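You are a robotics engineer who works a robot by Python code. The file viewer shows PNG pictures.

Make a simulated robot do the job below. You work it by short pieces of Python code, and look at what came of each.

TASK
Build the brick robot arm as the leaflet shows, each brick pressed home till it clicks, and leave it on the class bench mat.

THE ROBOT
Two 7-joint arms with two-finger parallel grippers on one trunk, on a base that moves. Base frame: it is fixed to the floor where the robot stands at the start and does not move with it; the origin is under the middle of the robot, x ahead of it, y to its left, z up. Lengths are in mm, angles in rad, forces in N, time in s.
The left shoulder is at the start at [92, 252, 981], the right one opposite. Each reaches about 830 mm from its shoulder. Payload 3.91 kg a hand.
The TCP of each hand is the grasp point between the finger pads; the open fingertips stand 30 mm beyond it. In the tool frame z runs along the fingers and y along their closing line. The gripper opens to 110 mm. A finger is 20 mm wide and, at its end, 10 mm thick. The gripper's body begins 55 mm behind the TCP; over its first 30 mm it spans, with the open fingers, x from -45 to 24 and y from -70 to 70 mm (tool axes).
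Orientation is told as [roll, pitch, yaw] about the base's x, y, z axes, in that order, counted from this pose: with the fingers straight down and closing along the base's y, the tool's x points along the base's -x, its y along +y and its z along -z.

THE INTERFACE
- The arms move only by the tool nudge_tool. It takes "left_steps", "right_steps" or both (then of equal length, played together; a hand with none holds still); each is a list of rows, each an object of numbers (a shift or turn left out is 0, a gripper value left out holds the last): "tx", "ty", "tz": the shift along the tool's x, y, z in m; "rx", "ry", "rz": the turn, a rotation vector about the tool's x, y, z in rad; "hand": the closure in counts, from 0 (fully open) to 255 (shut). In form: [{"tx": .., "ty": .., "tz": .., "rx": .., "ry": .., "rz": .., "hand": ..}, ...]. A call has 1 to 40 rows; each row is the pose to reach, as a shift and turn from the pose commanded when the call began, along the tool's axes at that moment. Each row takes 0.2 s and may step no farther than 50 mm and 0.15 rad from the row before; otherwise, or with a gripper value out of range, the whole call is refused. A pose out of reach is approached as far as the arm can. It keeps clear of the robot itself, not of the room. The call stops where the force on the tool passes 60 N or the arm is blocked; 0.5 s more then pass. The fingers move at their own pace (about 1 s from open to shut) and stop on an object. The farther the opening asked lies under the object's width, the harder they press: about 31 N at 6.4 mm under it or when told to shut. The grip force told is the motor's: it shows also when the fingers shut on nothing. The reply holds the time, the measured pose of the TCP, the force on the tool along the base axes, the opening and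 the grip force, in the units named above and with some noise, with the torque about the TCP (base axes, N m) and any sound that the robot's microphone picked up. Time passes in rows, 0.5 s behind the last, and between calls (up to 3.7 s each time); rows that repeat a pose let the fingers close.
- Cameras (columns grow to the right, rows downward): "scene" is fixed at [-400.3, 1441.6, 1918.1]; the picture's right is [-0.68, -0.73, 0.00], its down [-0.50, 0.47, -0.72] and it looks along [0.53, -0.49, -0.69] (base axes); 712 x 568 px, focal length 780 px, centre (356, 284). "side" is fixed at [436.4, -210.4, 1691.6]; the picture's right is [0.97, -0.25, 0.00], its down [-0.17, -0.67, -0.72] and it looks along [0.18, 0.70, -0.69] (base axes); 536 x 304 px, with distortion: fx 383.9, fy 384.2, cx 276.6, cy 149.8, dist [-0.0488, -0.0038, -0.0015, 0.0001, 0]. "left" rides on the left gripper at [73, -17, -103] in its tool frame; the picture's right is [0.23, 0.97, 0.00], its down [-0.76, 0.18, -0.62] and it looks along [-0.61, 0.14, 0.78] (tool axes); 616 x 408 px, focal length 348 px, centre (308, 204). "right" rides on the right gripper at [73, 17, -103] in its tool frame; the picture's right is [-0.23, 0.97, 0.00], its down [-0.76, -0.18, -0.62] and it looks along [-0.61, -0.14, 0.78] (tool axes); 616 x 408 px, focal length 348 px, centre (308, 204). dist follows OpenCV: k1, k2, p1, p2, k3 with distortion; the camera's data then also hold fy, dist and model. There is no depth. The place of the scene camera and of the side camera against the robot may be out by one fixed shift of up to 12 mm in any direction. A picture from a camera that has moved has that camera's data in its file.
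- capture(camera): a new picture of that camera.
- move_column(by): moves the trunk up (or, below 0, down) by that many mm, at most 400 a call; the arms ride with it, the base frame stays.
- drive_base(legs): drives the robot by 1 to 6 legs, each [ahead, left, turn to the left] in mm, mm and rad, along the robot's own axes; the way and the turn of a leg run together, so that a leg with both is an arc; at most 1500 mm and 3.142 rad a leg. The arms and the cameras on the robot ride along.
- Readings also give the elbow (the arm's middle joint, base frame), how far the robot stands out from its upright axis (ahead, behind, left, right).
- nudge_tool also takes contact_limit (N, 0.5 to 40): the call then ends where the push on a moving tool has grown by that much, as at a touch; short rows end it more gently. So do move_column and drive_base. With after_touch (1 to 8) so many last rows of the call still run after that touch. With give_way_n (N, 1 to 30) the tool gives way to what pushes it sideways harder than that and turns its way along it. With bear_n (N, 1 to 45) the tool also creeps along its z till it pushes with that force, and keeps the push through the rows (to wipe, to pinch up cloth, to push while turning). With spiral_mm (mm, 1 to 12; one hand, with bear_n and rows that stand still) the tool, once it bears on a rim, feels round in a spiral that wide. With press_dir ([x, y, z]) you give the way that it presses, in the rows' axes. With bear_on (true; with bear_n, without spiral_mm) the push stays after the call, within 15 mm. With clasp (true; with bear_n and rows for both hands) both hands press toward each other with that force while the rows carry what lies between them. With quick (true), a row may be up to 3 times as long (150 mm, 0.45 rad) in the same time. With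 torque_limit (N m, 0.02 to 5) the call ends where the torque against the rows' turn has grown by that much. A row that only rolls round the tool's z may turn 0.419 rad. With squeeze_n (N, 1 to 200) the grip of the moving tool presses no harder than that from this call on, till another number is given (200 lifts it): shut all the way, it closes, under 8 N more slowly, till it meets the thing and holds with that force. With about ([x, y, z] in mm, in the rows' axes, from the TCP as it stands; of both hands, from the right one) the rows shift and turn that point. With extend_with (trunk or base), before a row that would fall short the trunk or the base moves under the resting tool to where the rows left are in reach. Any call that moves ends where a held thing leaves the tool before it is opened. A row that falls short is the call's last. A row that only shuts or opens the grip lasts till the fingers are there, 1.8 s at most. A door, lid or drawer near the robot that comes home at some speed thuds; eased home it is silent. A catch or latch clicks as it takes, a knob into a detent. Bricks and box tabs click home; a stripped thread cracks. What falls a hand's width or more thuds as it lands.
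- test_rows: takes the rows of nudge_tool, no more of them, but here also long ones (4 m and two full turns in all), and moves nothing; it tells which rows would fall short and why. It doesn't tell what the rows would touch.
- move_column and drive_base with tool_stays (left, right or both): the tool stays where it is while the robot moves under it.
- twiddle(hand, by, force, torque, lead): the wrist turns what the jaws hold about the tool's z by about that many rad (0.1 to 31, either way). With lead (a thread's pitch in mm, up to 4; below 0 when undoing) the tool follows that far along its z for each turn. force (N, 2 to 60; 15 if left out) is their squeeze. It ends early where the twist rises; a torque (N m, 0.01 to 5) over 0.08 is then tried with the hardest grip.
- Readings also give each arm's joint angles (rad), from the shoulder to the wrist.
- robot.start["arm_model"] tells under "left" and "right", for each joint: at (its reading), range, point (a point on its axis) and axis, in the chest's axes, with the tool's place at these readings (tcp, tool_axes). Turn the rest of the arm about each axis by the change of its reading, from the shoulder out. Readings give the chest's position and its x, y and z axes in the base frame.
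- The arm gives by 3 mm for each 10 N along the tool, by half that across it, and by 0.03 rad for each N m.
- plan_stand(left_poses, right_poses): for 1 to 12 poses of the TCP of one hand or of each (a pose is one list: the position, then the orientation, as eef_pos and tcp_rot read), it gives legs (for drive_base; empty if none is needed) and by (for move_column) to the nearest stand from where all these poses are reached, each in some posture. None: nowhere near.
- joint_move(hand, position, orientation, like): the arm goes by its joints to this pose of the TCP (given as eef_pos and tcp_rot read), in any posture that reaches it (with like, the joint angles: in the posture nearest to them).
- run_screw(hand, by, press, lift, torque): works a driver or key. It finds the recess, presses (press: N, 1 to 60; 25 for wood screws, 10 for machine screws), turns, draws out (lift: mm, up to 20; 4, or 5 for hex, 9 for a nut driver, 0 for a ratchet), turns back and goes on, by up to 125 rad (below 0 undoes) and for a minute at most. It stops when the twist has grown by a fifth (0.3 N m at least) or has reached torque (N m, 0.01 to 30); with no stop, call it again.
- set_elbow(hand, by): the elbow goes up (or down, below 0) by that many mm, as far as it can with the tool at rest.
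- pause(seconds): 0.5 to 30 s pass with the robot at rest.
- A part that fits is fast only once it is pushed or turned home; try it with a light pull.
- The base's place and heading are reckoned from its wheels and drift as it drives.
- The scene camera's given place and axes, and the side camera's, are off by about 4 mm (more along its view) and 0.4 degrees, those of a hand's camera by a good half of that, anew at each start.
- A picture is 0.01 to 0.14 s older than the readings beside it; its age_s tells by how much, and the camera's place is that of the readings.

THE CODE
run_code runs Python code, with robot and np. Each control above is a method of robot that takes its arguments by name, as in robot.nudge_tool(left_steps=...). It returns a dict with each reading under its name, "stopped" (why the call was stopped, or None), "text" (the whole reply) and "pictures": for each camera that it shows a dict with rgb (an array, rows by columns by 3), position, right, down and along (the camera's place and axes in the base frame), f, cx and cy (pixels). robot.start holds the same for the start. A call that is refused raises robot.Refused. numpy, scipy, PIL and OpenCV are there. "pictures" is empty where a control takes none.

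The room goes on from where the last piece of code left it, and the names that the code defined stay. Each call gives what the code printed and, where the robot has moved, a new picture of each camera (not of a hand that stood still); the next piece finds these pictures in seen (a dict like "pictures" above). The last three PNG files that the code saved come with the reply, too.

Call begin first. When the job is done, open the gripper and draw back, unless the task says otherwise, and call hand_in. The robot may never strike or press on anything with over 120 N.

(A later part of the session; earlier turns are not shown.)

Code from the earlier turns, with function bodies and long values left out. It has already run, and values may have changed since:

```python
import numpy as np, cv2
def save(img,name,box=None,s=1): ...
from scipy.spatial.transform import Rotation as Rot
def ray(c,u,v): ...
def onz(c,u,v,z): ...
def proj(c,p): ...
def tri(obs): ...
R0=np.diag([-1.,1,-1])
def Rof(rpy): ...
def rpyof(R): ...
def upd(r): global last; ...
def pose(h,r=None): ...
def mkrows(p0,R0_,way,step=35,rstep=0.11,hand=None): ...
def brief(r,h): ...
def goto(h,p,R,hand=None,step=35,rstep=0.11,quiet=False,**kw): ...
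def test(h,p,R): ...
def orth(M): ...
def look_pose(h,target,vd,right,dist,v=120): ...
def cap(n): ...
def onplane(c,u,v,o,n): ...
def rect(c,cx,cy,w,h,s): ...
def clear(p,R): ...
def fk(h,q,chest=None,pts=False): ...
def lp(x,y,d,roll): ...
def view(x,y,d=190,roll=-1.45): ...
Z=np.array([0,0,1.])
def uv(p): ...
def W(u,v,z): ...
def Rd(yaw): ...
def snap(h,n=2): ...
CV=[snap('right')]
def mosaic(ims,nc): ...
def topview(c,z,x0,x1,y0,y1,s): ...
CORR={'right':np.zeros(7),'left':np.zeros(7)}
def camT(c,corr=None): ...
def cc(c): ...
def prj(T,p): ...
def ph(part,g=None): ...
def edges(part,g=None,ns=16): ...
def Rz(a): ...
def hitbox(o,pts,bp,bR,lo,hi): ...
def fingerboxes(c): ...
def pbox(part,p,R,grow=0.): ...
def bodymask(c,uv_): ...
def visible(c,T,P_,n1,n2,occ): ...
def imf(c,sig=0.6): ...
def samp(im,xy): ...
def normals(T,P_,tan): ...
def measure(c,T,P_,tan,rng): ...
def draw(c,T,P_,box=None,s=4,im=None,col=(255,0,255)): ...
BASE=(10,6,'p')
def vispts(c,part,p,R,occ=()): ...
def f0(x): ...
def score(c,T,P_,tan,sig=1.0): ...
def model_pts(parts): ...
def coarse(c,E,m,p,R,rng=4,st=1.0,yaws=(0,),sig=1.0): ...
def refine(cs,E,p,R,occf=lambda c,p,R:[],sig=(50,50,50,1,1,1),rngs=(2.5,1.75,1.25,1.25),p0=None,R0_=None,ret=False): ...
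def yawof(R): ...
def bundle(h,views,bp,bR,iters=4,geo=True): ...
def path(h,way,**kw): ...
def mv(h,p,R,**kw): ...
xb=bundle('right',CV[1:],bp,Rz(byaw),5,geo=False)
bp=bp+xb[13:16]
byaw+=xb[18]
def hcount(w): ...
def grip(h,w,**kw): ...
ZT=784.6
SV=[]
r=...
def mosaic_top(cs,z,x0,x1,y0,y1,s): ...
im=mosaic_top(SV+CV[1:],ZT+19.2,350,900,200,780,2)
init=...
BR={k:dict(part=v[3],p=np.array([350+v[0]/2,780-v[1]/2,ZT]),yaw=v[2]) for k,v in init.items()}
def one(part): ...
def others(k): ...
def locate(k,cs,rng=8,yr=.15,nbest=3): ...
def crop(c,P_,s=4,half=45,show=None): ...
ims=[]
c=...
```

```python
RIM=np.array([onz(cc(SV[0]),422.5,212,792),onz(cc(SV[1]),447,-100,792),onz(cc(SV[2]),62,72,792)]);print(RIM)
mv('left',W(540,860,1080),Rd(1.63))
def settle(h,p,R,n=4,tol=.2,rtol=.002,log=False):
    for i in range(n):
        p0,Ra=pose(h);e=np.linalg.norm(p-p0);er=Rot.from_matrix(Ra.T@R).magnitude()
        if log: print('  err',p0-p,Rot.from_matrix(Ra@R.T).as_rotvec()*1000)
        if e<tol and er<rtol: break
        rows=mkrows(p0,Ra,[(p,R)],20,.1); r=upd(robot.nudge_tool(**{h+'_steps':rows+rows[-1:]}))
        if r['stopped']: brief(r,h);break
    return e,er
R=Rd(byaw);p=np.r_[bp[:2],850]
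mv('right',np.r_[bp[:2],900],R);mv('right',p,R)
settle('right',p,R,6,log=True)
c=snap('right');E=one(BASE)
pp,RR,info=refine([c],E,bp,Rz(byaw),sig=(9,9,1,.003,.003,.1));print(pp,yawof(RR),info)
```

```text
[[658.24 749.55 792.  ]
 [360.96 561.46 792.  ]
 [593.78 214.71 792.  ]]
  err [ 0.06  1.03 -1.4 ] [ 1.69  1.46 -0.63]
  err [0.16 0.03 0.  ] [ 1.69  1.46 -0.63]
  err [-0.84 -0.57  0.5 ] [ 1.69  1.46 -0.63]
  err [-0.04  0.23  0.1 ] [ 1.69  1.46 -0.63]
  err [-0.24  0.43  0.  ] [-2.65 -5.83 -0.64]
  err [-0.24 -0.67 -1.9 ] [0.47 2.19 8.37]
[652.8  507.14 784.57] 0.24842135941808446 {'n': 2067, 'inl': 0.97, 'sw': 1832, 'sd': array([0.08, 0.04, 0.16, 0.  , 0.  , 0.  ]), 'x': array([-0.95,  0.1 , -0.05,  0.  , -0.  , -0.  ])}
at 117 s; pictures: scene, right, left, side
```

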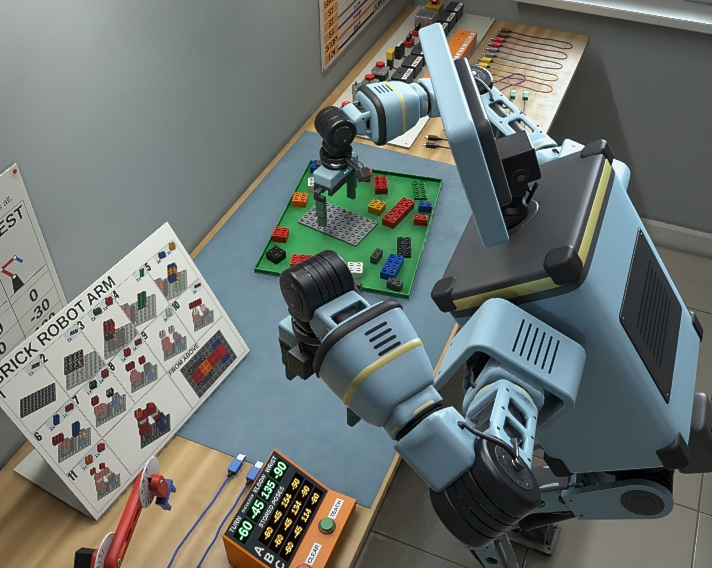

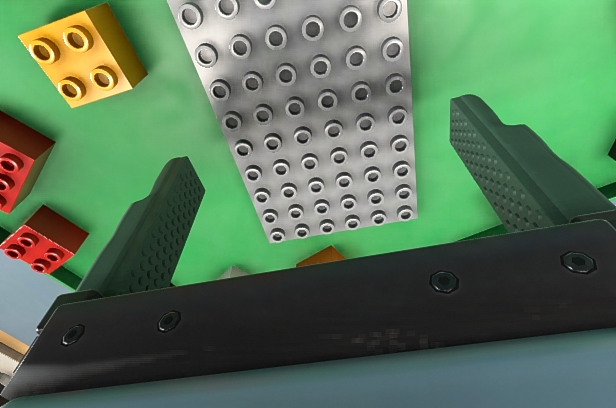

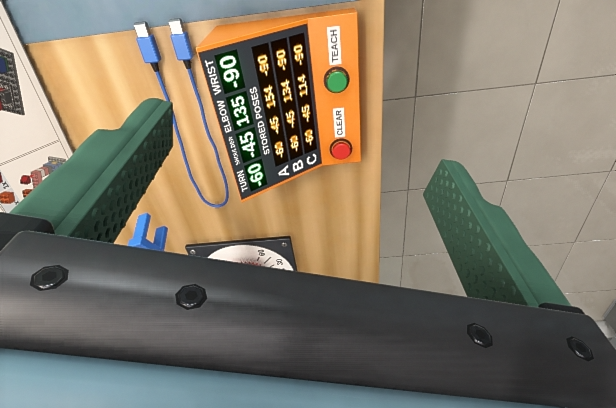

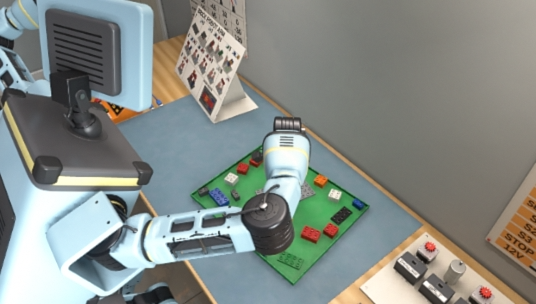

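```python
def rel(h,d,rv=(0,0,0),n=1,hold=1,**kw):
    _,Ra=pose(h);t=Ra.T@np.array(d,float)/1000;w=Ra.T@np.array(rv,float)
    rows=[dict(tx=t[0]*k/n,ty=t[1]*k/n,tz=t[2]*k/n,rx=w[0]*k/n,ry=w[1]*k/n,rz=w[2]*k/n) for k in range(1,n+1)]
    rows=[{a:float(b) for a,b in x.items()} for x in rows]
    return upd(robot.nudge_tool(**{h+'_steps':rows+rows[-1:]*hold},**kw))
def tip(h): p,R=pose(h);return p+R[:,2]*30
cum=np.zeros(3);t0=tip('right');R_0=pose('right')[1]
for d in[(0,0,20),(0,0,-10),(0,0,-5),(0,0,-3),(.5,0,0),(.5,0,0),(-.5,0,0),(-.5,0,0),(0,.5,0),(0,.5,0),(0,-.5,0),(0,-.5,0),(0,0,-2),(0,0,-2),(0,0,0),(2,0,0),(-2,0,0),(0,2,0),(0,-2,0),(0,0,-3)]:
    r=rel('right',d);cum+=d
    print(d,tip('right')-t0-cum,Rot.from_matrix(pose('right')[1]@R_0.T).as_rotvec()*1000,r['right_joint angles'],r['chest position'])
```

```text
(0, 0, 20) [-2.3 -1.   0.8] [0. 0. 0.] [2.464, 0.731, -1.772, 1.597, 1.772, -1.545, 1.018] [96.2, 522.0, 1009.9]
(0, 0, -10) [ 0.4 -0.9  0.8] [0. 0. 0.] [2.447, 0.733, -1.777, 1.6, 1.758, -1.531, 1.019] [96.6, 522.0, 1009.9]
(0, 0, -5) [ 0.7 -0.6  0.1] [0. 0. 0.] [2.438, 0.731, -1.777, 1.599, 1.751, -1.522, 1.019] [96.3, 522.0, 1009.9]
(0, 0, -3) [-0.4 -1.7  0.4] [0. 0. 0.] [2.431, 0.733, -1.778, 1.6, 1.747, -1.517, 1.019] [96.4, 522.0, 1009.9]
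(0.5, 0, 0) [-0.9 -1.7  0.5] [0. 0. 0.] [2.431, 0.733, -1.778, 1.6, 1.747, -1.517, 1.019] [96.4, 522.0, 1009.9]
(0.5, 0, 0) [ 0.8 -0.3  1.3] [0. 0. 0.] [2.431, 0.731, -1.778, 1.597, 1.747, -1.518, 1.018] [96.4, 522.0, 1009.9]
(-0.5, 0, 0) [-0.3  1.3  1.7] [0. 0. 0.] [2.431, 0.731, -1.777, 1.599, 1.747, -1.518, 1.019] [96.4, 522.0, 1009.9]
(-0.5, 0, 0) [0.1 1.4 1.7] [0. 0. 0.] [2.431, 0.731, -1.777, 1.599, 1.747, -1.518, 1.019] [96.4, 522.0, 1009.9]
(0, 0.5, 0) [ 0.6 -0.2 -0.7] [0. 0. 0.] [2.429, 0.73, -1.777, 1.6, 1.745, -1.517, 1.023] [96.4, 522.1, 1009.9]
(0, 0.5, 0) [ 0.9 -0.9 -0.3] [0. 0. 0.] [2.429, 0.73, -1.777, 1.6, 1.745, -1.517, 1.021] [96.4, 522.0, 1009.9]
(0, -0.5, 0) [ 0.9 -0.4 -0.2] [0. 0. 0.] [2.429, 0.73, -1.777, 1.6, 1.745, -1.517, 1.021] [96.4, 522.0, 1009.9]
(0, -0.5, 0) [ 0.9  0.1 -0.3] [0. 0. 0.] [2.429, 0.731, -1.777, 1.6, 1.745, -1.517, 1.021] [96.4, 522.0, 1009.9]
(0, 0, -2) [ 0.9 -0.3  0.4] [0. 0. 0.] [2.428, 0.731, -1.777, 1.6, 1.744, -1.515, 1.021] [96.4, 522.0, 1009.9]
(0, 0, -2) [ 0.  -0.3  0.6] [0. 0. 0.] [2.424, 0.731, -1.778, 1.6, 1.74, -1.511, 1.023] [96.4, 522.0, 1009.9]
(0, 0, 0) [ 0.  -0.3  0.6] [0. 0. 0.] [2.424, 0.731, -1.778, 1.6, 1.74, -1.511, 1.023] [96.4, 522.0, 1009.9]
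(2, 0, 0) [1.5 0.1 1.4] [0. 0. 0.] [2.423, 0.73, -1.777, 1.592, 1.742, -1.513, 1.016] [96.4, 522.0, 1009.9]
(-2, 0, 0) [ 0.   0.7 -0.1] [0. 0. 0.] [2.423, 0.731, -1.777, 1.602, 1.74, -1.513, 1.023] [96.4, 522.0, 1009.9]
(0, 2, 0) [-0.1  0.6  1.6] [0. 0. 0.] [2.423, 0.728, -1.775, 1.599, 1.74, -1.513, 1.025] [96.4, 522.1, 1009.9]
(0, -2, 0) [ 0.8  0.  -0.4] [0. 0. 0.] [2.421, 0.731, -1.777, 1.602, 1.738, -1.511, 1.023] [96.4, 522.0, 1009.9]
(0, 0, -3) [1.  1.2 0.1] [0. 0. 0.] [2.417, 0.735, -1.777, 1.607, 1.735, -1.508, 1.025] [96.4, 522.0, 1009.9]
at 128 s; pictures: scene, right, side
```

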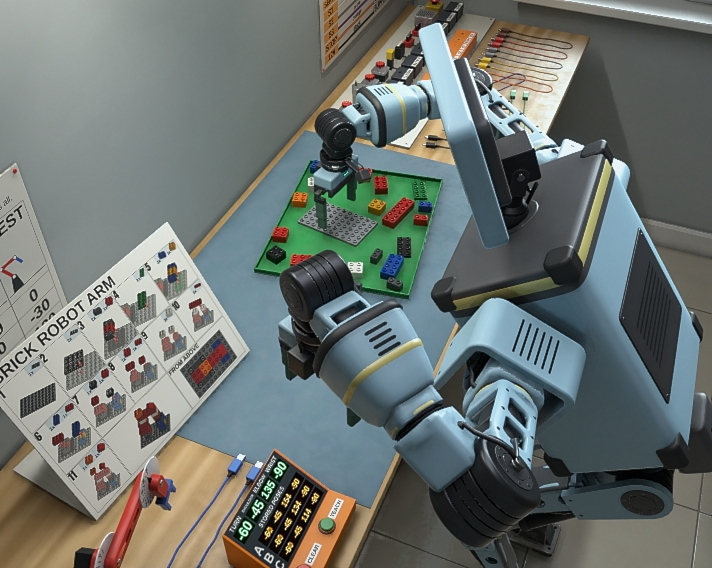

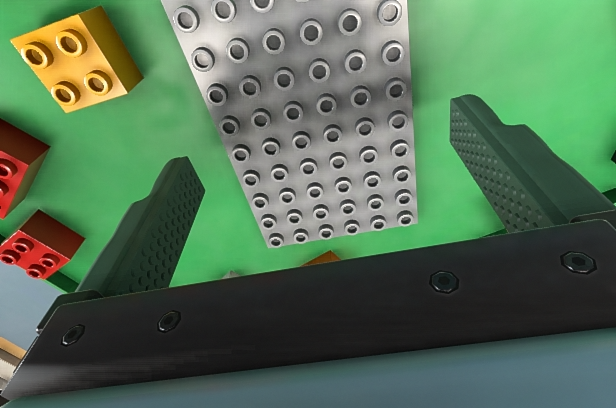

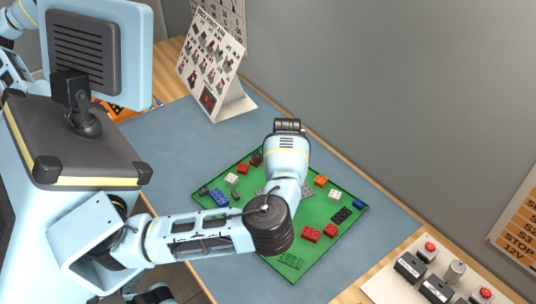

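```python
R=Rd(byaw)
def gop(h,p,**kw):
    p0,_=pose(h);d=np.array(p)-p0;n=max(1,int(np.ceil(np.linalg.norm(d)/kw.pop('step',20))))
    r=rel(h,d,n=n,**kw)
    odd=[l for l in r['text'].split('\n') if not l.startswith(('left_','right_','clock','trunk travel','robot x','stands out','chest ','stops so far')) and 'joints allow' not in l]
    if odd: print('  ',odd)
    return r
gop('right',np.r_[bp[:2],830])
c=snap('right');save(c['rgb'],'a.png',(100,0,560,300),2.5)
r=gop('right',np.r_[bp[:2],815.5],step=2,contact_limit=3);brief(r,'right')
```

```text
right pos [653.4, 507.8, 816.9] rot [0.002, 0.003, 0.247] F [-0.5, 0.6, 0.3] M [-0.02, 0.0, -0.04] w 109.5 g 0.0 stop None
    ["right joints allow a turn about the tool's z of: [1.92, -4.014]", 'stops so far: 1']
at 131 s; pictures: scene, right, side, a.png
```

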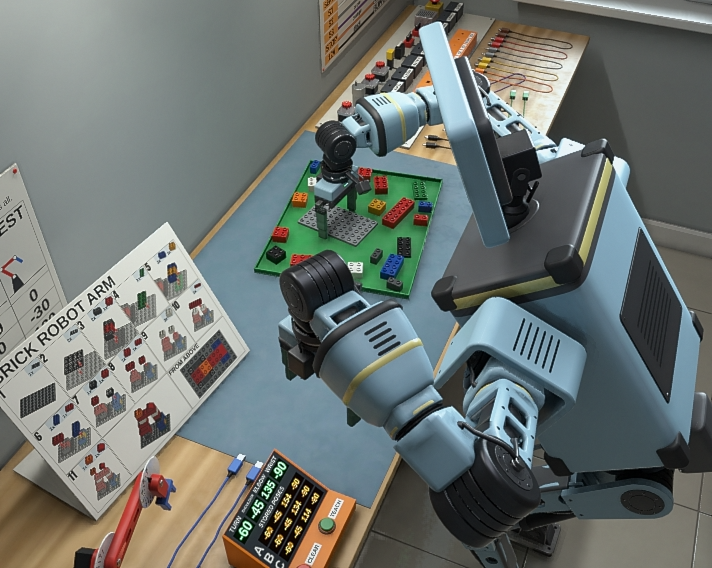

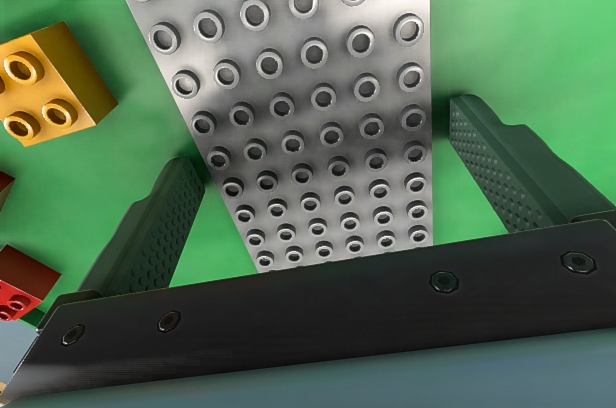

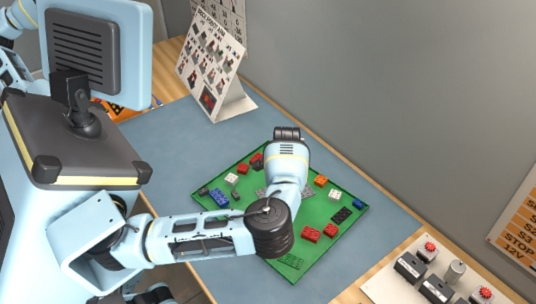

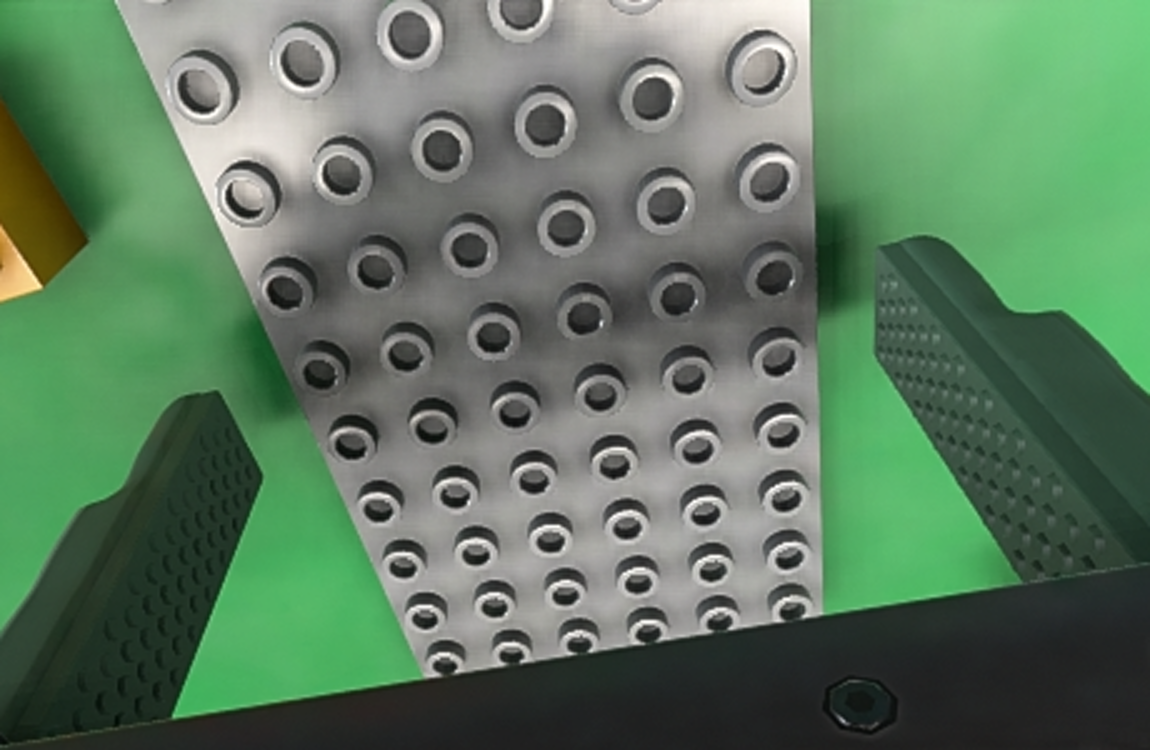

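```python
r=rel('right',(0,0,-1.5),contact_limit=3);brief(r,'right')
r=grip('right',80);brief(r,'right')
r=rel('right',(0,0,12),n=3);brief(r,'right')
def held(c,part,off,Rrel,sig=(3,2,3,.05,.05,.05),rng=3):
    # off: the part's origin in the tool frame, Rrel: its axes in the tool frame
    E=one(part);p=c['tp']+c['tR']@np.array(off,float);R=c['tR']@Rrel
    m,_=vispts(c,part,p,R)
    if rng: p,R=coarse(c,E,m,p,R,rng,.75)
    p,R,info=refine([c],E,p,R,sig=sig,rngs=(3,2.5,2,1.5,1.25,1.25))
    return c['tR'].T@(p-c['tp']),c['tR'].T@R,info,p,R
c=snap('right');o,Rr,info,p,R=held(c,BASE,(0,0,31),R0);print(o,Rot.from_matrix(R0.T@Rr).as_rotvec()*1000,info['inl'],p)
```

```text
right pos [653.9, 506.9, 815.6] rot [0.002, 0.003, 0.247] F [0.4, 1.0, -0.2] M [-0.02, 0.01, 0.03] w 109.5 g 0.1 stop None
    ["right joints allow a turn about the tool's z of: [1.92, -4.014]", 'stops so far: 1']
right pos [653.9, 506.9, 815.6] rot [0.002, 0.003, 0.247] F [-0.2, 0.4, 0.6] M [0.05, -0.02, 0.03] w 94.8 g 31.2 stop None
    ["right joints allow a turn about the tool's z of: [1.92, -4.014]", 'stops so far: 1']
right pos [653.6, 507.3, 828.0] rot [0.004, 0.003, 0.247] F [0.2, 0.3, -0.4] M [0.0, 0.0, 0.0] w 94.7 g 31.2 stop None
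    ["right joints allow a turn about the tool's z of: [1.92, -4.014]", 'stops so far: 1']
[ 0.65  0.9  30.89] [ 1.   -3.84  3.34] 0.98 [652.54 508.15 797.11]
at 134 s; pictures: scene, right, side
```

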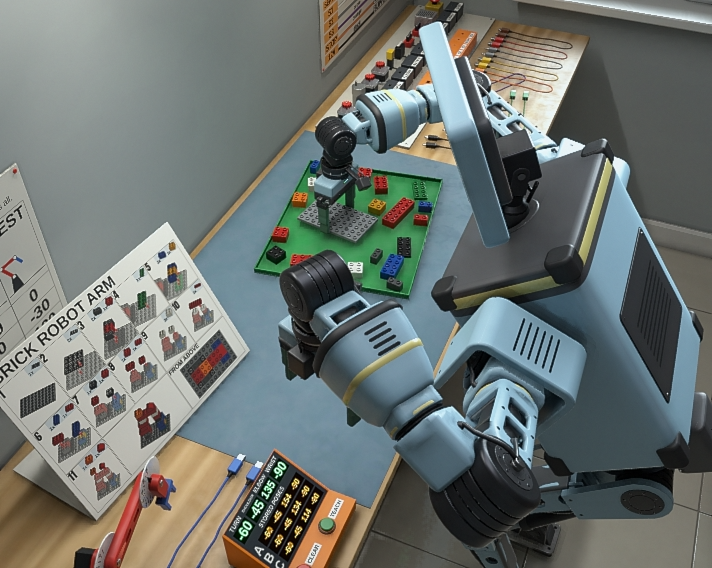

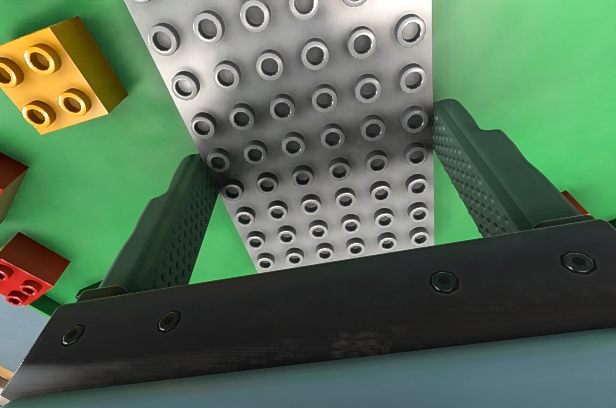

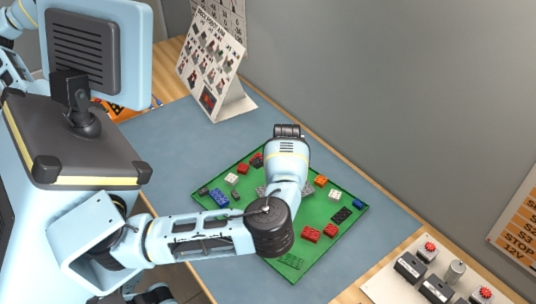

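```python
YB=0.42+np.pi/2
mv('right',[654,507,875],Rd(byaw),step=15)
r=mv('right',W(655,520,875),Rd(YB),step=20,rstep=.08,quiet=False);print(r['right_joint angles'],r['right_elbow'])
mv('right',W(655,520,825),Rd(YB),step=15)
r=rel('right',(0,0,-16),n=16,contact_limit=3);brief(r,'right')
```

```text
right pos [386.1, 742.3, 875.1] rot [0.001, 0.004, 1.989] F [0.3, -0.6, -0.4] M [0.0, -0.02, 0.0] w 94.7 g 31.1 stop None
    ["right joints allow a turn about the tool's z of: [3.142, -2.967]", 'stops so far: 1']
[2.382, 0.012, -1.59, 1.641, 1.763, -1.545, 0.056] [504.0, 456.2, 1067.6]
right pos [387.0, 742.4, 814.2] rot [-0.004, -0.008, 1.989] F [0.3, -0.4, 0.9] M [-0.05, 0.02, 0.0] w 94.7 g 31.4 stop stopped in row 13 (right hand): the force on the tool changed by as much as was asked; the commanded pose now lies on the row's line, as far along as the tool got
    ["right joints allow a turn about the tool's z of: [2.967, -2.967]", 'stops so far: 1', "stopped in row 13 (right hand): the force on the tool changed by as much as was asked; the commanded pose now lies on the row's line, as far along as the tool got"]
at 144 s; pictures: scene, right, side
```

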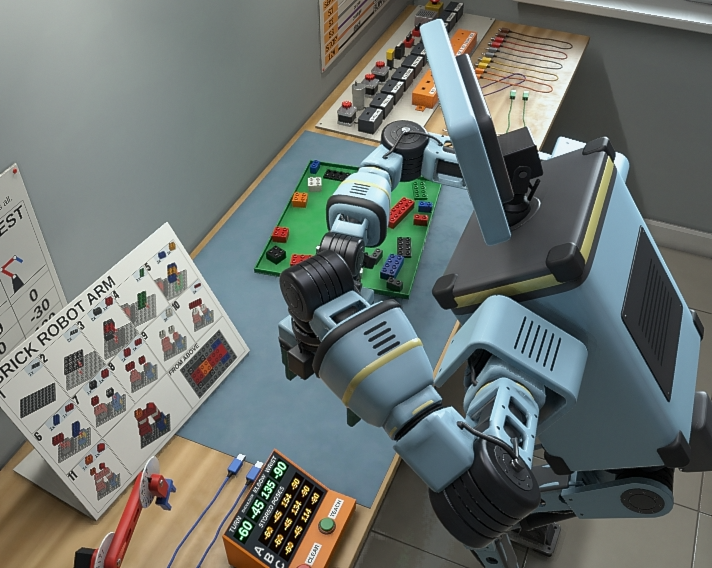

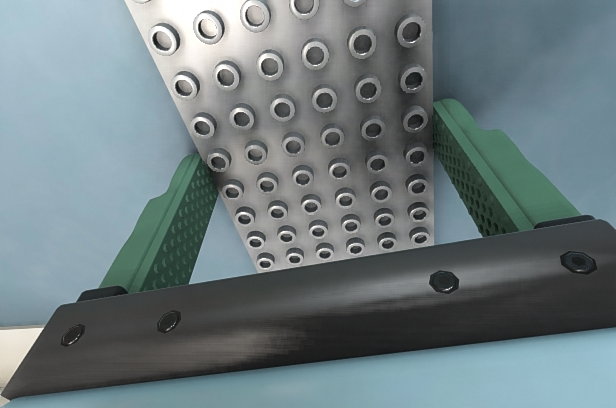

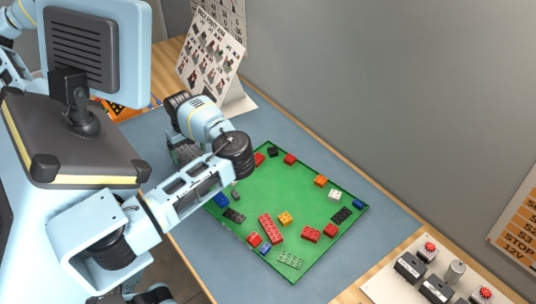

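```python
grip('right',110)
rel('right',(0,0,45),n=3)
MP=np.array([387,742.4,782.6]);MY=YB-np.pi
cs=[snap('right')]
mv('right',W(645,520,865),Rd(0.42));cs.append(snap('right'))
E=one(BASE)
for c in cs:
    m,_=vispts(c,BASE,MP,Rz(MY));p,R=coarse(c,E,m,MP,Rz(MY),3,.75)
    p,R,info=refine([c],E,p,R);print(p,Rot.from_matrix(R).as_euler('xyz')*1000,info['inl'])
p,R,info=refine(cs,E,p,Rz(yawof(R)),sig=(9,9,9,.001,.001,.1));MP=p;MY=yawof(R);print(MP,MY)
```

```text
[384.64 742.97 781.81] [   -2.67     1.57 -1150.46] 0.95
[385.72 744.3  782.08] [   -1.65     2.15 -1150.29] 0.95
[385.76 744.31 782.01] -1.1510161850718164
at 150 s; pictures: scene, right, side
```

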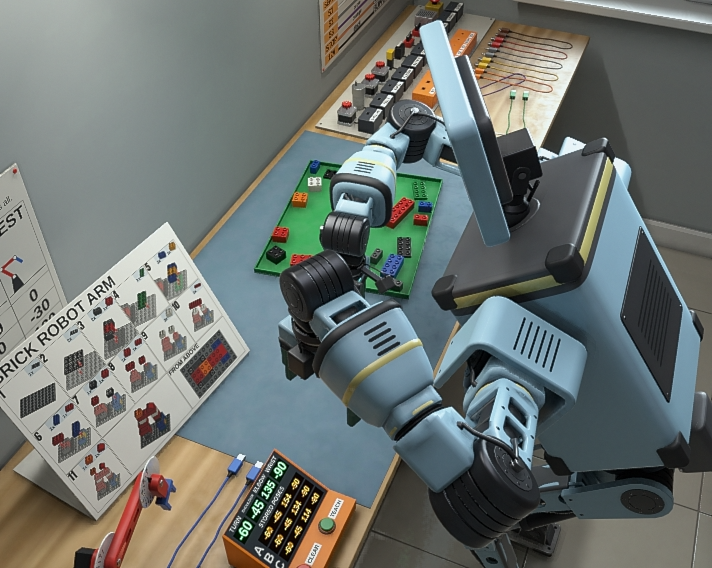

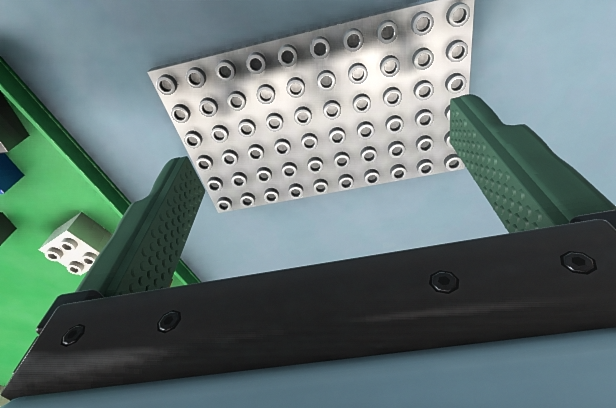

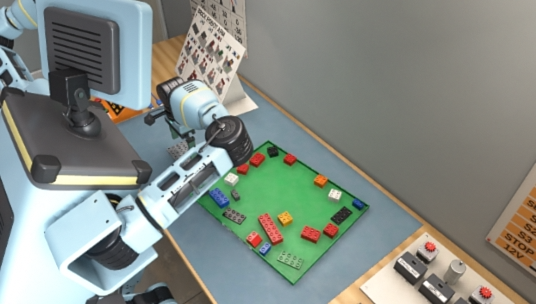

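```python
RIM=np.array([[657,751.5],[367.5,568.5],[593.8,214.7],[880,398]])
z0,z1=6.4,12.8;ZL=[z1+19.2*k for k in range(7)]
H=np.pi/2
# name, ci, cj, z, yaw in model, allowed closing axes (of the part)
PLAN=[('blackPb',3,2,z0,0,'x'),('blackPa',3,4,z0,0,'x'),
('red2c',3,3,ZL[0],0,'xy'),('grey1a',3,1.5,ZL[0],0,'x'),('grey1b',3,4.5,ZL[0],0,'x'),
('green',8,3,z0,H,'y'),
('yellow',8,3,ZL[0],0,'xy'),('blue1b',8,1.5,ZL[0],0,'x'),('blue1a',8,4.5,ZL[0],0,'x'),
('red3b',2.5,3,ZL[1],0,'xy'),('blue4',8,3,ZL[1],H,'y'),
('red2b',3,3,ZL[2],0,'xy'),('black2',8,3,ZL[2],0,'xy'),
('red3a',3.5,3,ZL[3],0,'xy'),('red2a',8,3,ZL[3],0,'xy'),
('white_b',4,3,ZL[4],0,'xy'),('white_a',8,3,ZL[4],0,'xy'),
('red6',6,3,ZL[5],0,'y'),('orange',4,3,ZL[6],0,'xy'),('slope',8,3,ZL[6],0,'y')]
def rectpts(c,yaw,x0,x1,y0,y1,n=14):
    t=np.linspace(0,1,n);q=np.vstack([np.c_[x0+(x1-x0)*t,0*t+y0],np.c_[x0+(x1-x0)*t,0*t+y1],np.c_[0*t+x0,y0+(y1-y0)*t],np.c_[0*t+x1,y0+(y1-y0)*t]])
    return c[:2]+q@Rz(yaw)[:2,:2].T
def room(k,tyaw,w,rest,dx=0,extra=5):
    b=BR[k];F=np.vstack([rectpts(b['p'],tyaw,dx-11,dx+11,s*w/2,s*(w/2+extra+11.5)) for s in(-1,1)]);best=(99,'')
    for n in rest:
        if n==k: continue
        o=BR[n];q=np.abs((F-o['p'][:2])@Rz(o['yaw'])[:2,:2])-np.array(o['part'][:2])*8
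        d=(np.linalg.norm(np.maximum(q,0),axis=1)+np.minimum(q.max(1),0)).min();best=min(best,(round(float(d),1),n))
    rim=min(cv2.pointPolygonTest(RIM.astype(np.float32),tuple(map(float,f)),True) for f in F)-2.5
    return best,round(rim,1)
for i,s in enumerate(PLAN):
    k=s[0];rest=[t[0] for t in PLAN[i:]];b=BR[k]
    for ax in s[5]:
        ty=b['yaw']+(H if ax=='x' else 0);w=16*b['part'][0 if ax=='x' else 1]
        print(k,ax,'toolyaw',round(ty%np.pi,2),w,room(k,ty,w,rest),'reach',round(np.linalg.norm((b['p']-W(318,183,0))[:2])))
ims=[]
for c in(SV[1],SV[2],SV[3],CV[4]):
    Pp=np.vstack([np.c_[np.linspace(RIM[i],RIM[(i+1)%4],80),np.full(80,792)] for i in range(4)]);T=camT(c);Pp=Pp[(Pp-T[0])@T[1][:,2]>30];ims.append(draw(c,T,Pp,None,1)[:300])
save(mosaic(ims,2),'a.png')
```

```text
blackPb x toolyaw 0.77 64 ((-3.9, 'blue4'), 20.1) reach 317
blackPa x toolyaw 2.09 64 ((2.4, 'red2a'), 20.8) reach 581
red2c x toolyaw 1.03 32 ((14.1, 'red3b'), 4.9) reach 471
red2c y toolyaw 2.6 32 ((-0.1, 'red3b'), 14.4) reach 471
grey1a x toolyaw 0.33 32 ((8.7, 'white_b'), 67.9) reach 370
grey1b x toolyaw 1.87 32 ((2.2, 'blue4'), -0.2) reach 333
green y toolyaw 2.43 32 ((33.2, 'red6'), 11.1) reach 391
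yellow x toolyaw 1.87 32 ((3.3, 'red6'), 94.2) reach 425
yellow y toolyaw 0.3 32 ((23.1, 'red6'), 107.8) reach 425
blue1b x toolyaw 2.25 32 ((-5.6, 'red6'), -14.0) reach 334
blue1a x toolyaw 0.5 32 ((23.5, 'white_a'), -12.9) reach 643
red3b x toolyaw 2.3 48 ((6.1, 'black2'), 26.0) reach 529
red3b y toolyaw 0.73 32 ((27.2, 'black2'), 9.8) reach 529
blue4 y toolyaw 2.0 32 ((29.2, 'white_b'), 17.2) reach 335
red2b x toolyaw 2.22 32 ((38.1, 'black2'), -13.5) reach 594
red2b y toolyaw 0.65 32 ((13.3, 'black2'), 6.1) reach 594
black2 x toolyaw 1.67 32 ((99, ''), -2.7) reach 589
black2 y toolyaw 0.1 32 ((99, ''), 6.9) reach 589
red3a x toolyaw 0.86 48 ((10.0, 'red2a'), 14.2) reach 468
red3a y toolyaw 2.43 32 ((15.3, 'red2a'), 36.3) reach 468
red2a x toolyaw 2.22 32 ((72.9, 'white_a'), 9.5) reach 526
red2a y toolyaw 0.65 32 ((88.1, 'white_a'), -10.1) reach 526
white_b x toolyaw 0.78 32 ((99, ''), 12.3) reach 415
white_b y toolyaw 2.35 32 ((99, ''), 28.8) reach 415
white_a x toolyaw 2.43 32 ((32.5, 'orange'), 7.2) reach 598
white_a y toolyaw 0.86 32 ((15.6, 'orange'), 21.3) reach 598
red6 y toolyaw 1.8 32 ((3.8, 'slope'), 42.0) reach 372
orange x toolyaw 2.26 32 ((99, ''), -9.2) reach 599
orange y toolyaw 0.69 32 ((99, ''), 9.4) reach 599
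slope y toolyaw 2.21 32 ((99, ''), -11.6) reach 318
at 150 s; pictures: a.png
```

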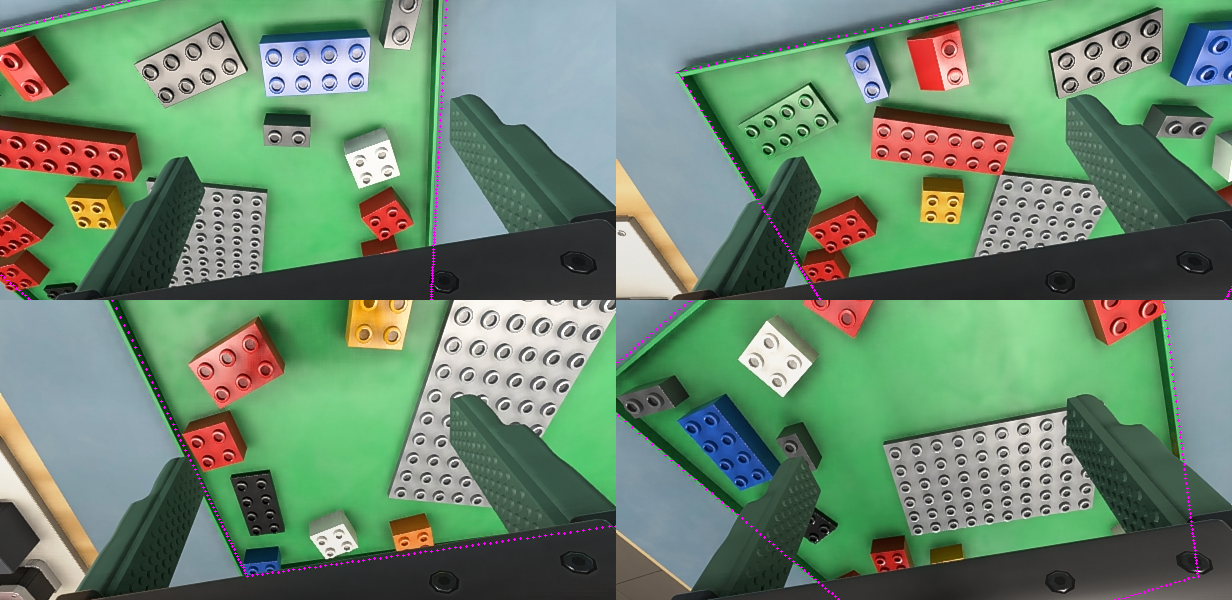

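```python
PLACED=[]   # (name, part, p, R) in the model frame
def cyaw(h='right'):
    y=rpyof(pose(h)[1])[2]; return y+2*np.pi if y<-1.6 else y
def toptop(): return MP[2]+max([6.4]+[p[2]+ph(part) for _,part,p,_ in PLACED])+4.1
def travel(p,yaw,zmin=875,hang=0,step=35):
    h='right';p0,Ra=pose(h);p=np.array(p,float);y0=cyaw()
    # height over the model where the way comes near it
    a=np.linspace(p0[:2],p[:2],30);near=np.linalg.norm(a-MP[:2],axis=1).min()<150
    zs=max(zmin+hang,toptop()+30+hang+18) if near else zmin+hang
    zs=max(zs,min(p0[2],p[2]))
    if p0[2]<zs-3: mv(h,np.r_[p0[:2],zs],Ra,step=20);p0,Ra=pose(h)
    q=np.r_[p[:2],max(zs,p[2])]
    n=2 if abs(yaw-y0)>2.5 else 1
    for i in range(1,n+1): mv(h,p0+(q-p0)*i/n,Rd(y0+(yaw-y0)*i/n),step=step)
    if q[2]>p[2]+.5: mv(h,p,Rd(yaw),step=20)
def nearyaw(y,want,per=np.pi): return y+per*np.round((want-y)/per)
def fine(p,tol=(1,1,.5),n=8,**kw):
    # shift till the reading is within tol (tool axes)
    for i in range(n):
        p0,Ra=pose('right');e=Ra.T@(p-p0)
        if (np.abs(e)<tol).all(): break
        r=rel('right',p-p0,**kw)
        if r['stopped']: print('  fine stop',r['right_contact_force'],r['right_eef_pos']);break
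    p0,Ra=pose('right');return Ra.T@(p0-p)
HELD={}
def look(k,ax,want=1.2,extra=6,dx=0):
    b=BR[k];ty=nearyaw(b['yaw']+(H if ax=='x' else 0),want);w=16*b['part'][0 if ax=='x' else 1]
    travel(np.r_[b['p'][:2],ZT+30+40]+Rd(ty)[:,0]*8,ty)
    grip('right',min(110,w+40))
    c=snap('right');p,R,info,_=locate(k,[c],rng=4,yr=.05)
    print('seen',k,p,'moved',p-b['p'],round(yawof(R)-b['yaw'],3),'inl',info['inl'],info['n'])
    m,P_=vispts(c,b['part'],p,R);b['im']=crop(c,P_[m],3,90)
    assert info['inl']>.6 and np.linalg.norm(p[:2]-b['p'][:2])<4,'brick not where expected'
    b['p']=np.r_[p[:2],ZT];b['yaw']=yawof(R);b['zseen']=p[2]
    return nearyaw(b['yaw']+(H if ax=='x' else 0),ty),w
def pick(k,ax,th,want=1.2,extra=5,dx=0):
    b=BR[k];ty,w=look(k,ax,want);R=Rd(ty);h='right'
    print('room',room(k,ty,w,list(BR),-dx,extra))
    grip(h,w+2*extra)
    p=b['p']+Z*(30+th)+R[:,0]*dx-R[:,1]*0.5
    mv(h,np.r_[p[:2],ZT+30+29],R)
    fine(np.r_[p[:2],ZT+30+28],(1,1,3))
    r=gop(h,p+Z*.5,step=4,contact_limit=4);assert not r['stopped'],'touched on the way down'
    e=fine(p,(1.2,1.5,.5),contact_limit=5);print('grasp err',e)
    tp,tR=pose(h)
    r=grip(h,0);print('width',r['right_width'],r['right_gripper_force'],r['right_contact_force'])
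    r=rel(h,(0,0,6),n=2);r=gop(h,np.r_[p[:2],ZT+30+th+32],step=10)
    off=tR.T@(b['p']-tp);off[1]=.7;Rrel=tR.T@Rz(b['yaw']);a=np.round(yawof(R0.T@Rrel)/H)*H;Rrel=R0@Rz(a)
    c=snap(h);o,Rr,info,p,R=held(c,b['part'],off,Rrel,rng=1.5)
    HELD.clear();HELD.update(k=k,part=b['part'],o=o,R=Rr,a=a)
    print('held',o,'expected',off,'rot',Rot.from_matrix(Rrel.T@Rr).as_rotvec()*1000,info['inl'],info['sd'][:3],info['sd'][3:]*1000,'w',c['w'])
    m,P_=vispts(c,b['part'],p,R);save(np.hstack([b['im'],crop(c,P_[m],3,90)]),'a.png')
    HELD['b']=BR.pop(k)
pick('blackPb','y',2.5,want=2.0)
```

```text
seen blackPb [487.73 460.94 784.62] moved [0.31 0.08 0.02] -0.001 inl 0.91 422
room ((21.4, 'grey1a'), 6.8)
grasp err [-0.09 -0.79 -0.2 ]
width 30.9 30.6 [0.6, 0.6, 1.1]
held [ 0.06  0.42 33.83] expected [-0.08  0.7  32.7 ] rot [-3.56  7.79 11.73] 0.91 [0.37 0.18 0.57] [16.05  9.85  4.53] w 30.9
at 164 s; pictures: scene, right, side, a.png
```

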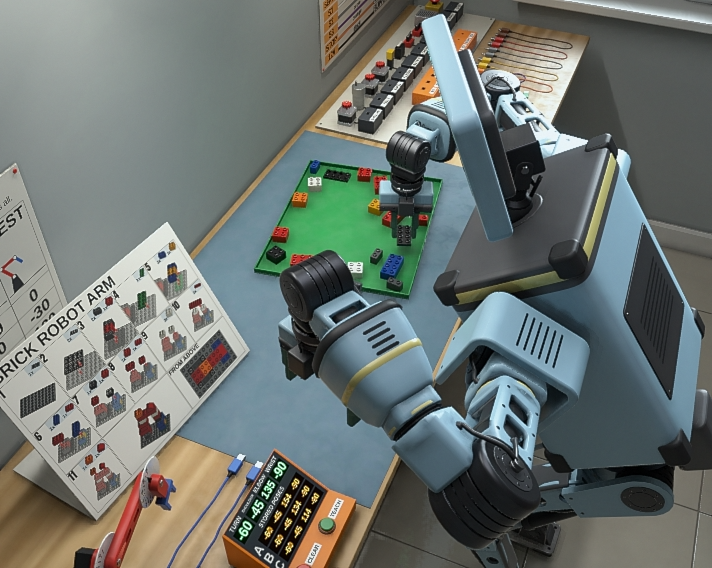

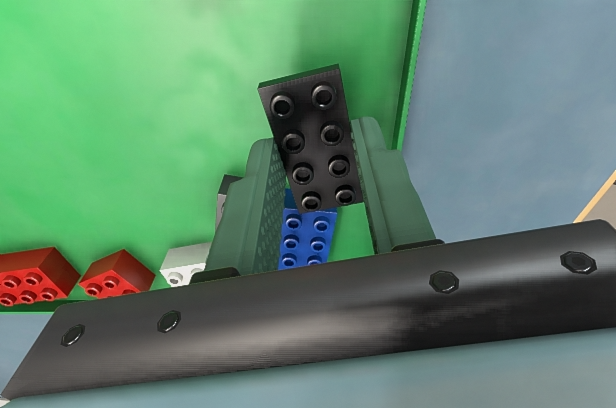

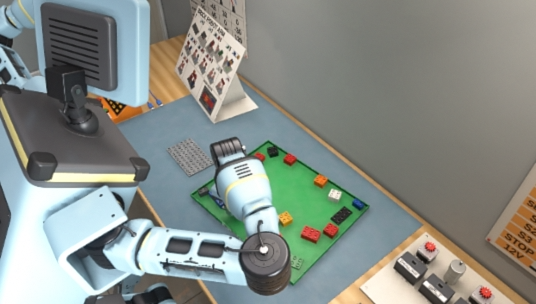

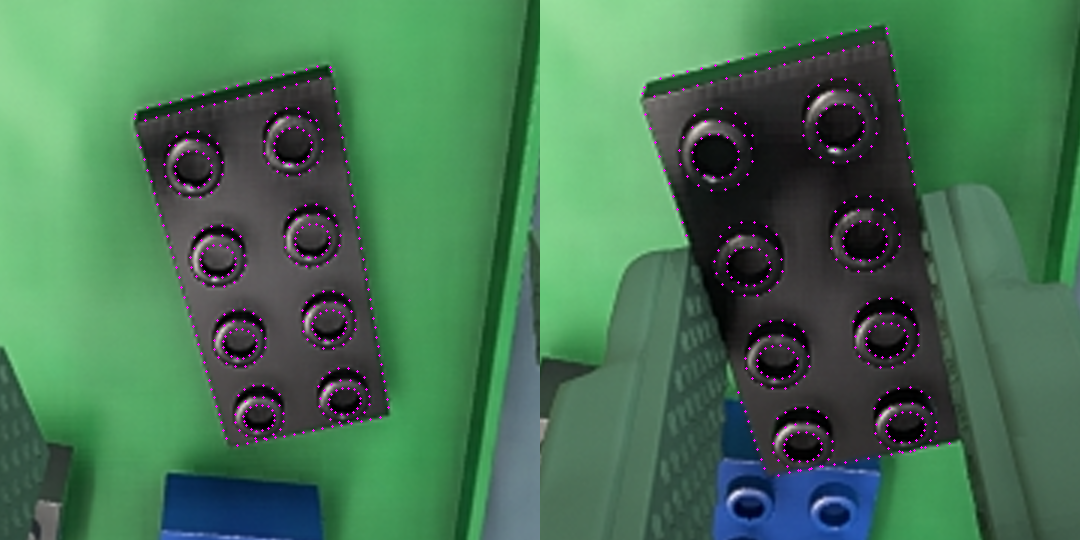

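```python
def target(k):
    s=[t for t in PLAN if t[0]==k][0]
    return np.array([(s[1]-5)*16,(s[2]-3)*16,s[3]]),s[4]
def mparts(): return [(BASE,np.zeros(3),np.eye(3))]+[(a,b,c_) for _,a,b,c_ in PLACED]
def modelE():
    parts=mparts();E=model_pts(parts);keep=np.ones(len(E[0]),bool)
    for part,p,R in parts:   # drop points inside or under other parts
        q=(E[0]-p)@R;a=part[0]*8-.6;b=part[1]*8-.6
        keep&=~((np.abs(q[:,0])<a)&(np.abs(q[:,1])<b)&(q[:,2]>-.1)&(q[:,2]<ph(part)-.1))
    return [e[keep] for e in E]
def modelocc(p,R): return [pbox(part,p+R@q,R@Q) if part[2]!='s' else (p+R@q,R@Q,np.array([-15.7,-15.7,.1]),np.array([0,15.7,19.1])) for part,q,Q in mparts()]
def heldpose(c=None):
    tp,tR=(c['tp'],c['tR']) if c else pose('right');return tp+tR@HELD['o'],tR@HELD['R']
def heldocc(c):
    if not HELD: return []
    p,R=heldpose(c);b=list(pbox(HELD['part'],p,R,1.0));b[3]=b[3]+[0,0,3.5];b[2]=b[2]-[0,0,1];return [tuple(b)]
def fitmodel(c,rng=2.5,sig=(5,5,1,.004,.004,.05),zmin=None):
    E=modelE();p,R=MP.copy(),Rz(MY);ho=heldocc(c)
    if zmin is not None: k=E[0][:,2]>=zmin;E=[e[k] for e in E]
    T=camT(c);m=visible(c,T,p+E[0]@R.T,E[2]@R.T,E[3]@R.T,fingerboxes(c)+ho+modelocc(p,R))
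    if rng: p,R=coarse(c,E,m,p,R,rng,.625)
    p,R,info=refine([c],E,p,R,lambda c,p,R:ho+modelocc(p,R),sig=sig,rngs=(2.5,2,1.5,1.25,1.25),p0=MP,R0_=Rz(MY))
    P_=p+E[0]@R.T;info['P']=P_[visible(c,T,P_,E[2]@R.T,E[3]@R.T,fingerboxes(c)+ho+modelocc(p,R))]
    return p,R,info
def fitheld(c,sig=(2,1,.35,.008,.015,.02)):
    E=one(HELD['part']);p,R=heldpose(c)
    p0=c['tp']+c['tR']@HELD.get('o0',HELD['o']);R_0=c['tR']@R0@Rz(HELD['a'])
    S6=np.array(sig,float)
    if abs(np.sin(HELD['a']))>.5: S6=S6[[1,0,2,4,3,5]]
    p,R,info=refine([c],E,p,R,sig=S6,rngs=(2.5,2,1.5,1.25,1.25),p0=p0,R0_=R_0)
    m,P_=vispts(c,HELD['part'],p,R);info['P']=P_[m]
    return p,R,info
def relerr(c,log=True,upd_=True,rng=2.5):
    global MP,MY
    hp,hR,hi=fitheld(c)
    if upd_: HELD['o']=c['tR'].T@(hp-c['tp']);HELD['R']=c['tR'].T@hR
    p,R,mi=fitmodel(c,rng)
    t,ty=target(HELD['k']);e=R.T@(hp-p)-t
    Rm=R.T@hR;per=2*np.pi if HELD['part'][2]=='s' else (H if HELD['part'][0]==HELD['part'][1] else np.pi)
    a=nearyaw(ty,yawof(Rm),per);er=Rot.from_matrix(Rm@Rz(a).T).as_rotvec()
    if log: print('rel',e,'rot',er*1000,'| held',HELD['o'],hi['inl'],'| model',p-MP,round((yawof(R)-MY)*1000,1),mi['inl'],mi['n'])
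    if upd_ and mi['inl']>.6: MP=np.r_[p[:2],MP[2]];MY=yawof(R)
    c['show']=np.vstack([hi['P'],mi['P']]);c['mi']=mi;c['hi']=hi
    return e,er,R
def show(c,name='a.png',box=(130,0,500,270),s=4): save(draw(c,camT(c),c['show'],box,s),name)
def hover(toolyaw,gap=10,shift=(0,0)):
    t,ty=target(HELD['k']);Rm=Rz(MY);R=Rd(MY+nearyaw(0,toolyaw-MY,H))
    p=MP+Rm@(t+np.r_[shift,4.05+gap])-R@HELD['o']
    travel(p+Z*12,rpyof(R)[2]+(2*np.pi if rpyof(R)[2]<-1.6 else 0),hang=HELD['o'][2]-30,step=30)
    mv('right',p,R,step=10)
HELD['o0']=np.array([0,.6,32.7])
hover(1.99,8)
c=snap('right');e,er,Rm=relerr(c);show(c)
```

```text
rel [-0.95 -1.14 13.57] rot [0.76 0.2  8.84] | held [-0.36  0.71 32.82] 0.83 | model [ 0.23 -0.17 -0.45] -0.2 0.95 730
at 170 s; pictures: scene, right, side, a.png
```

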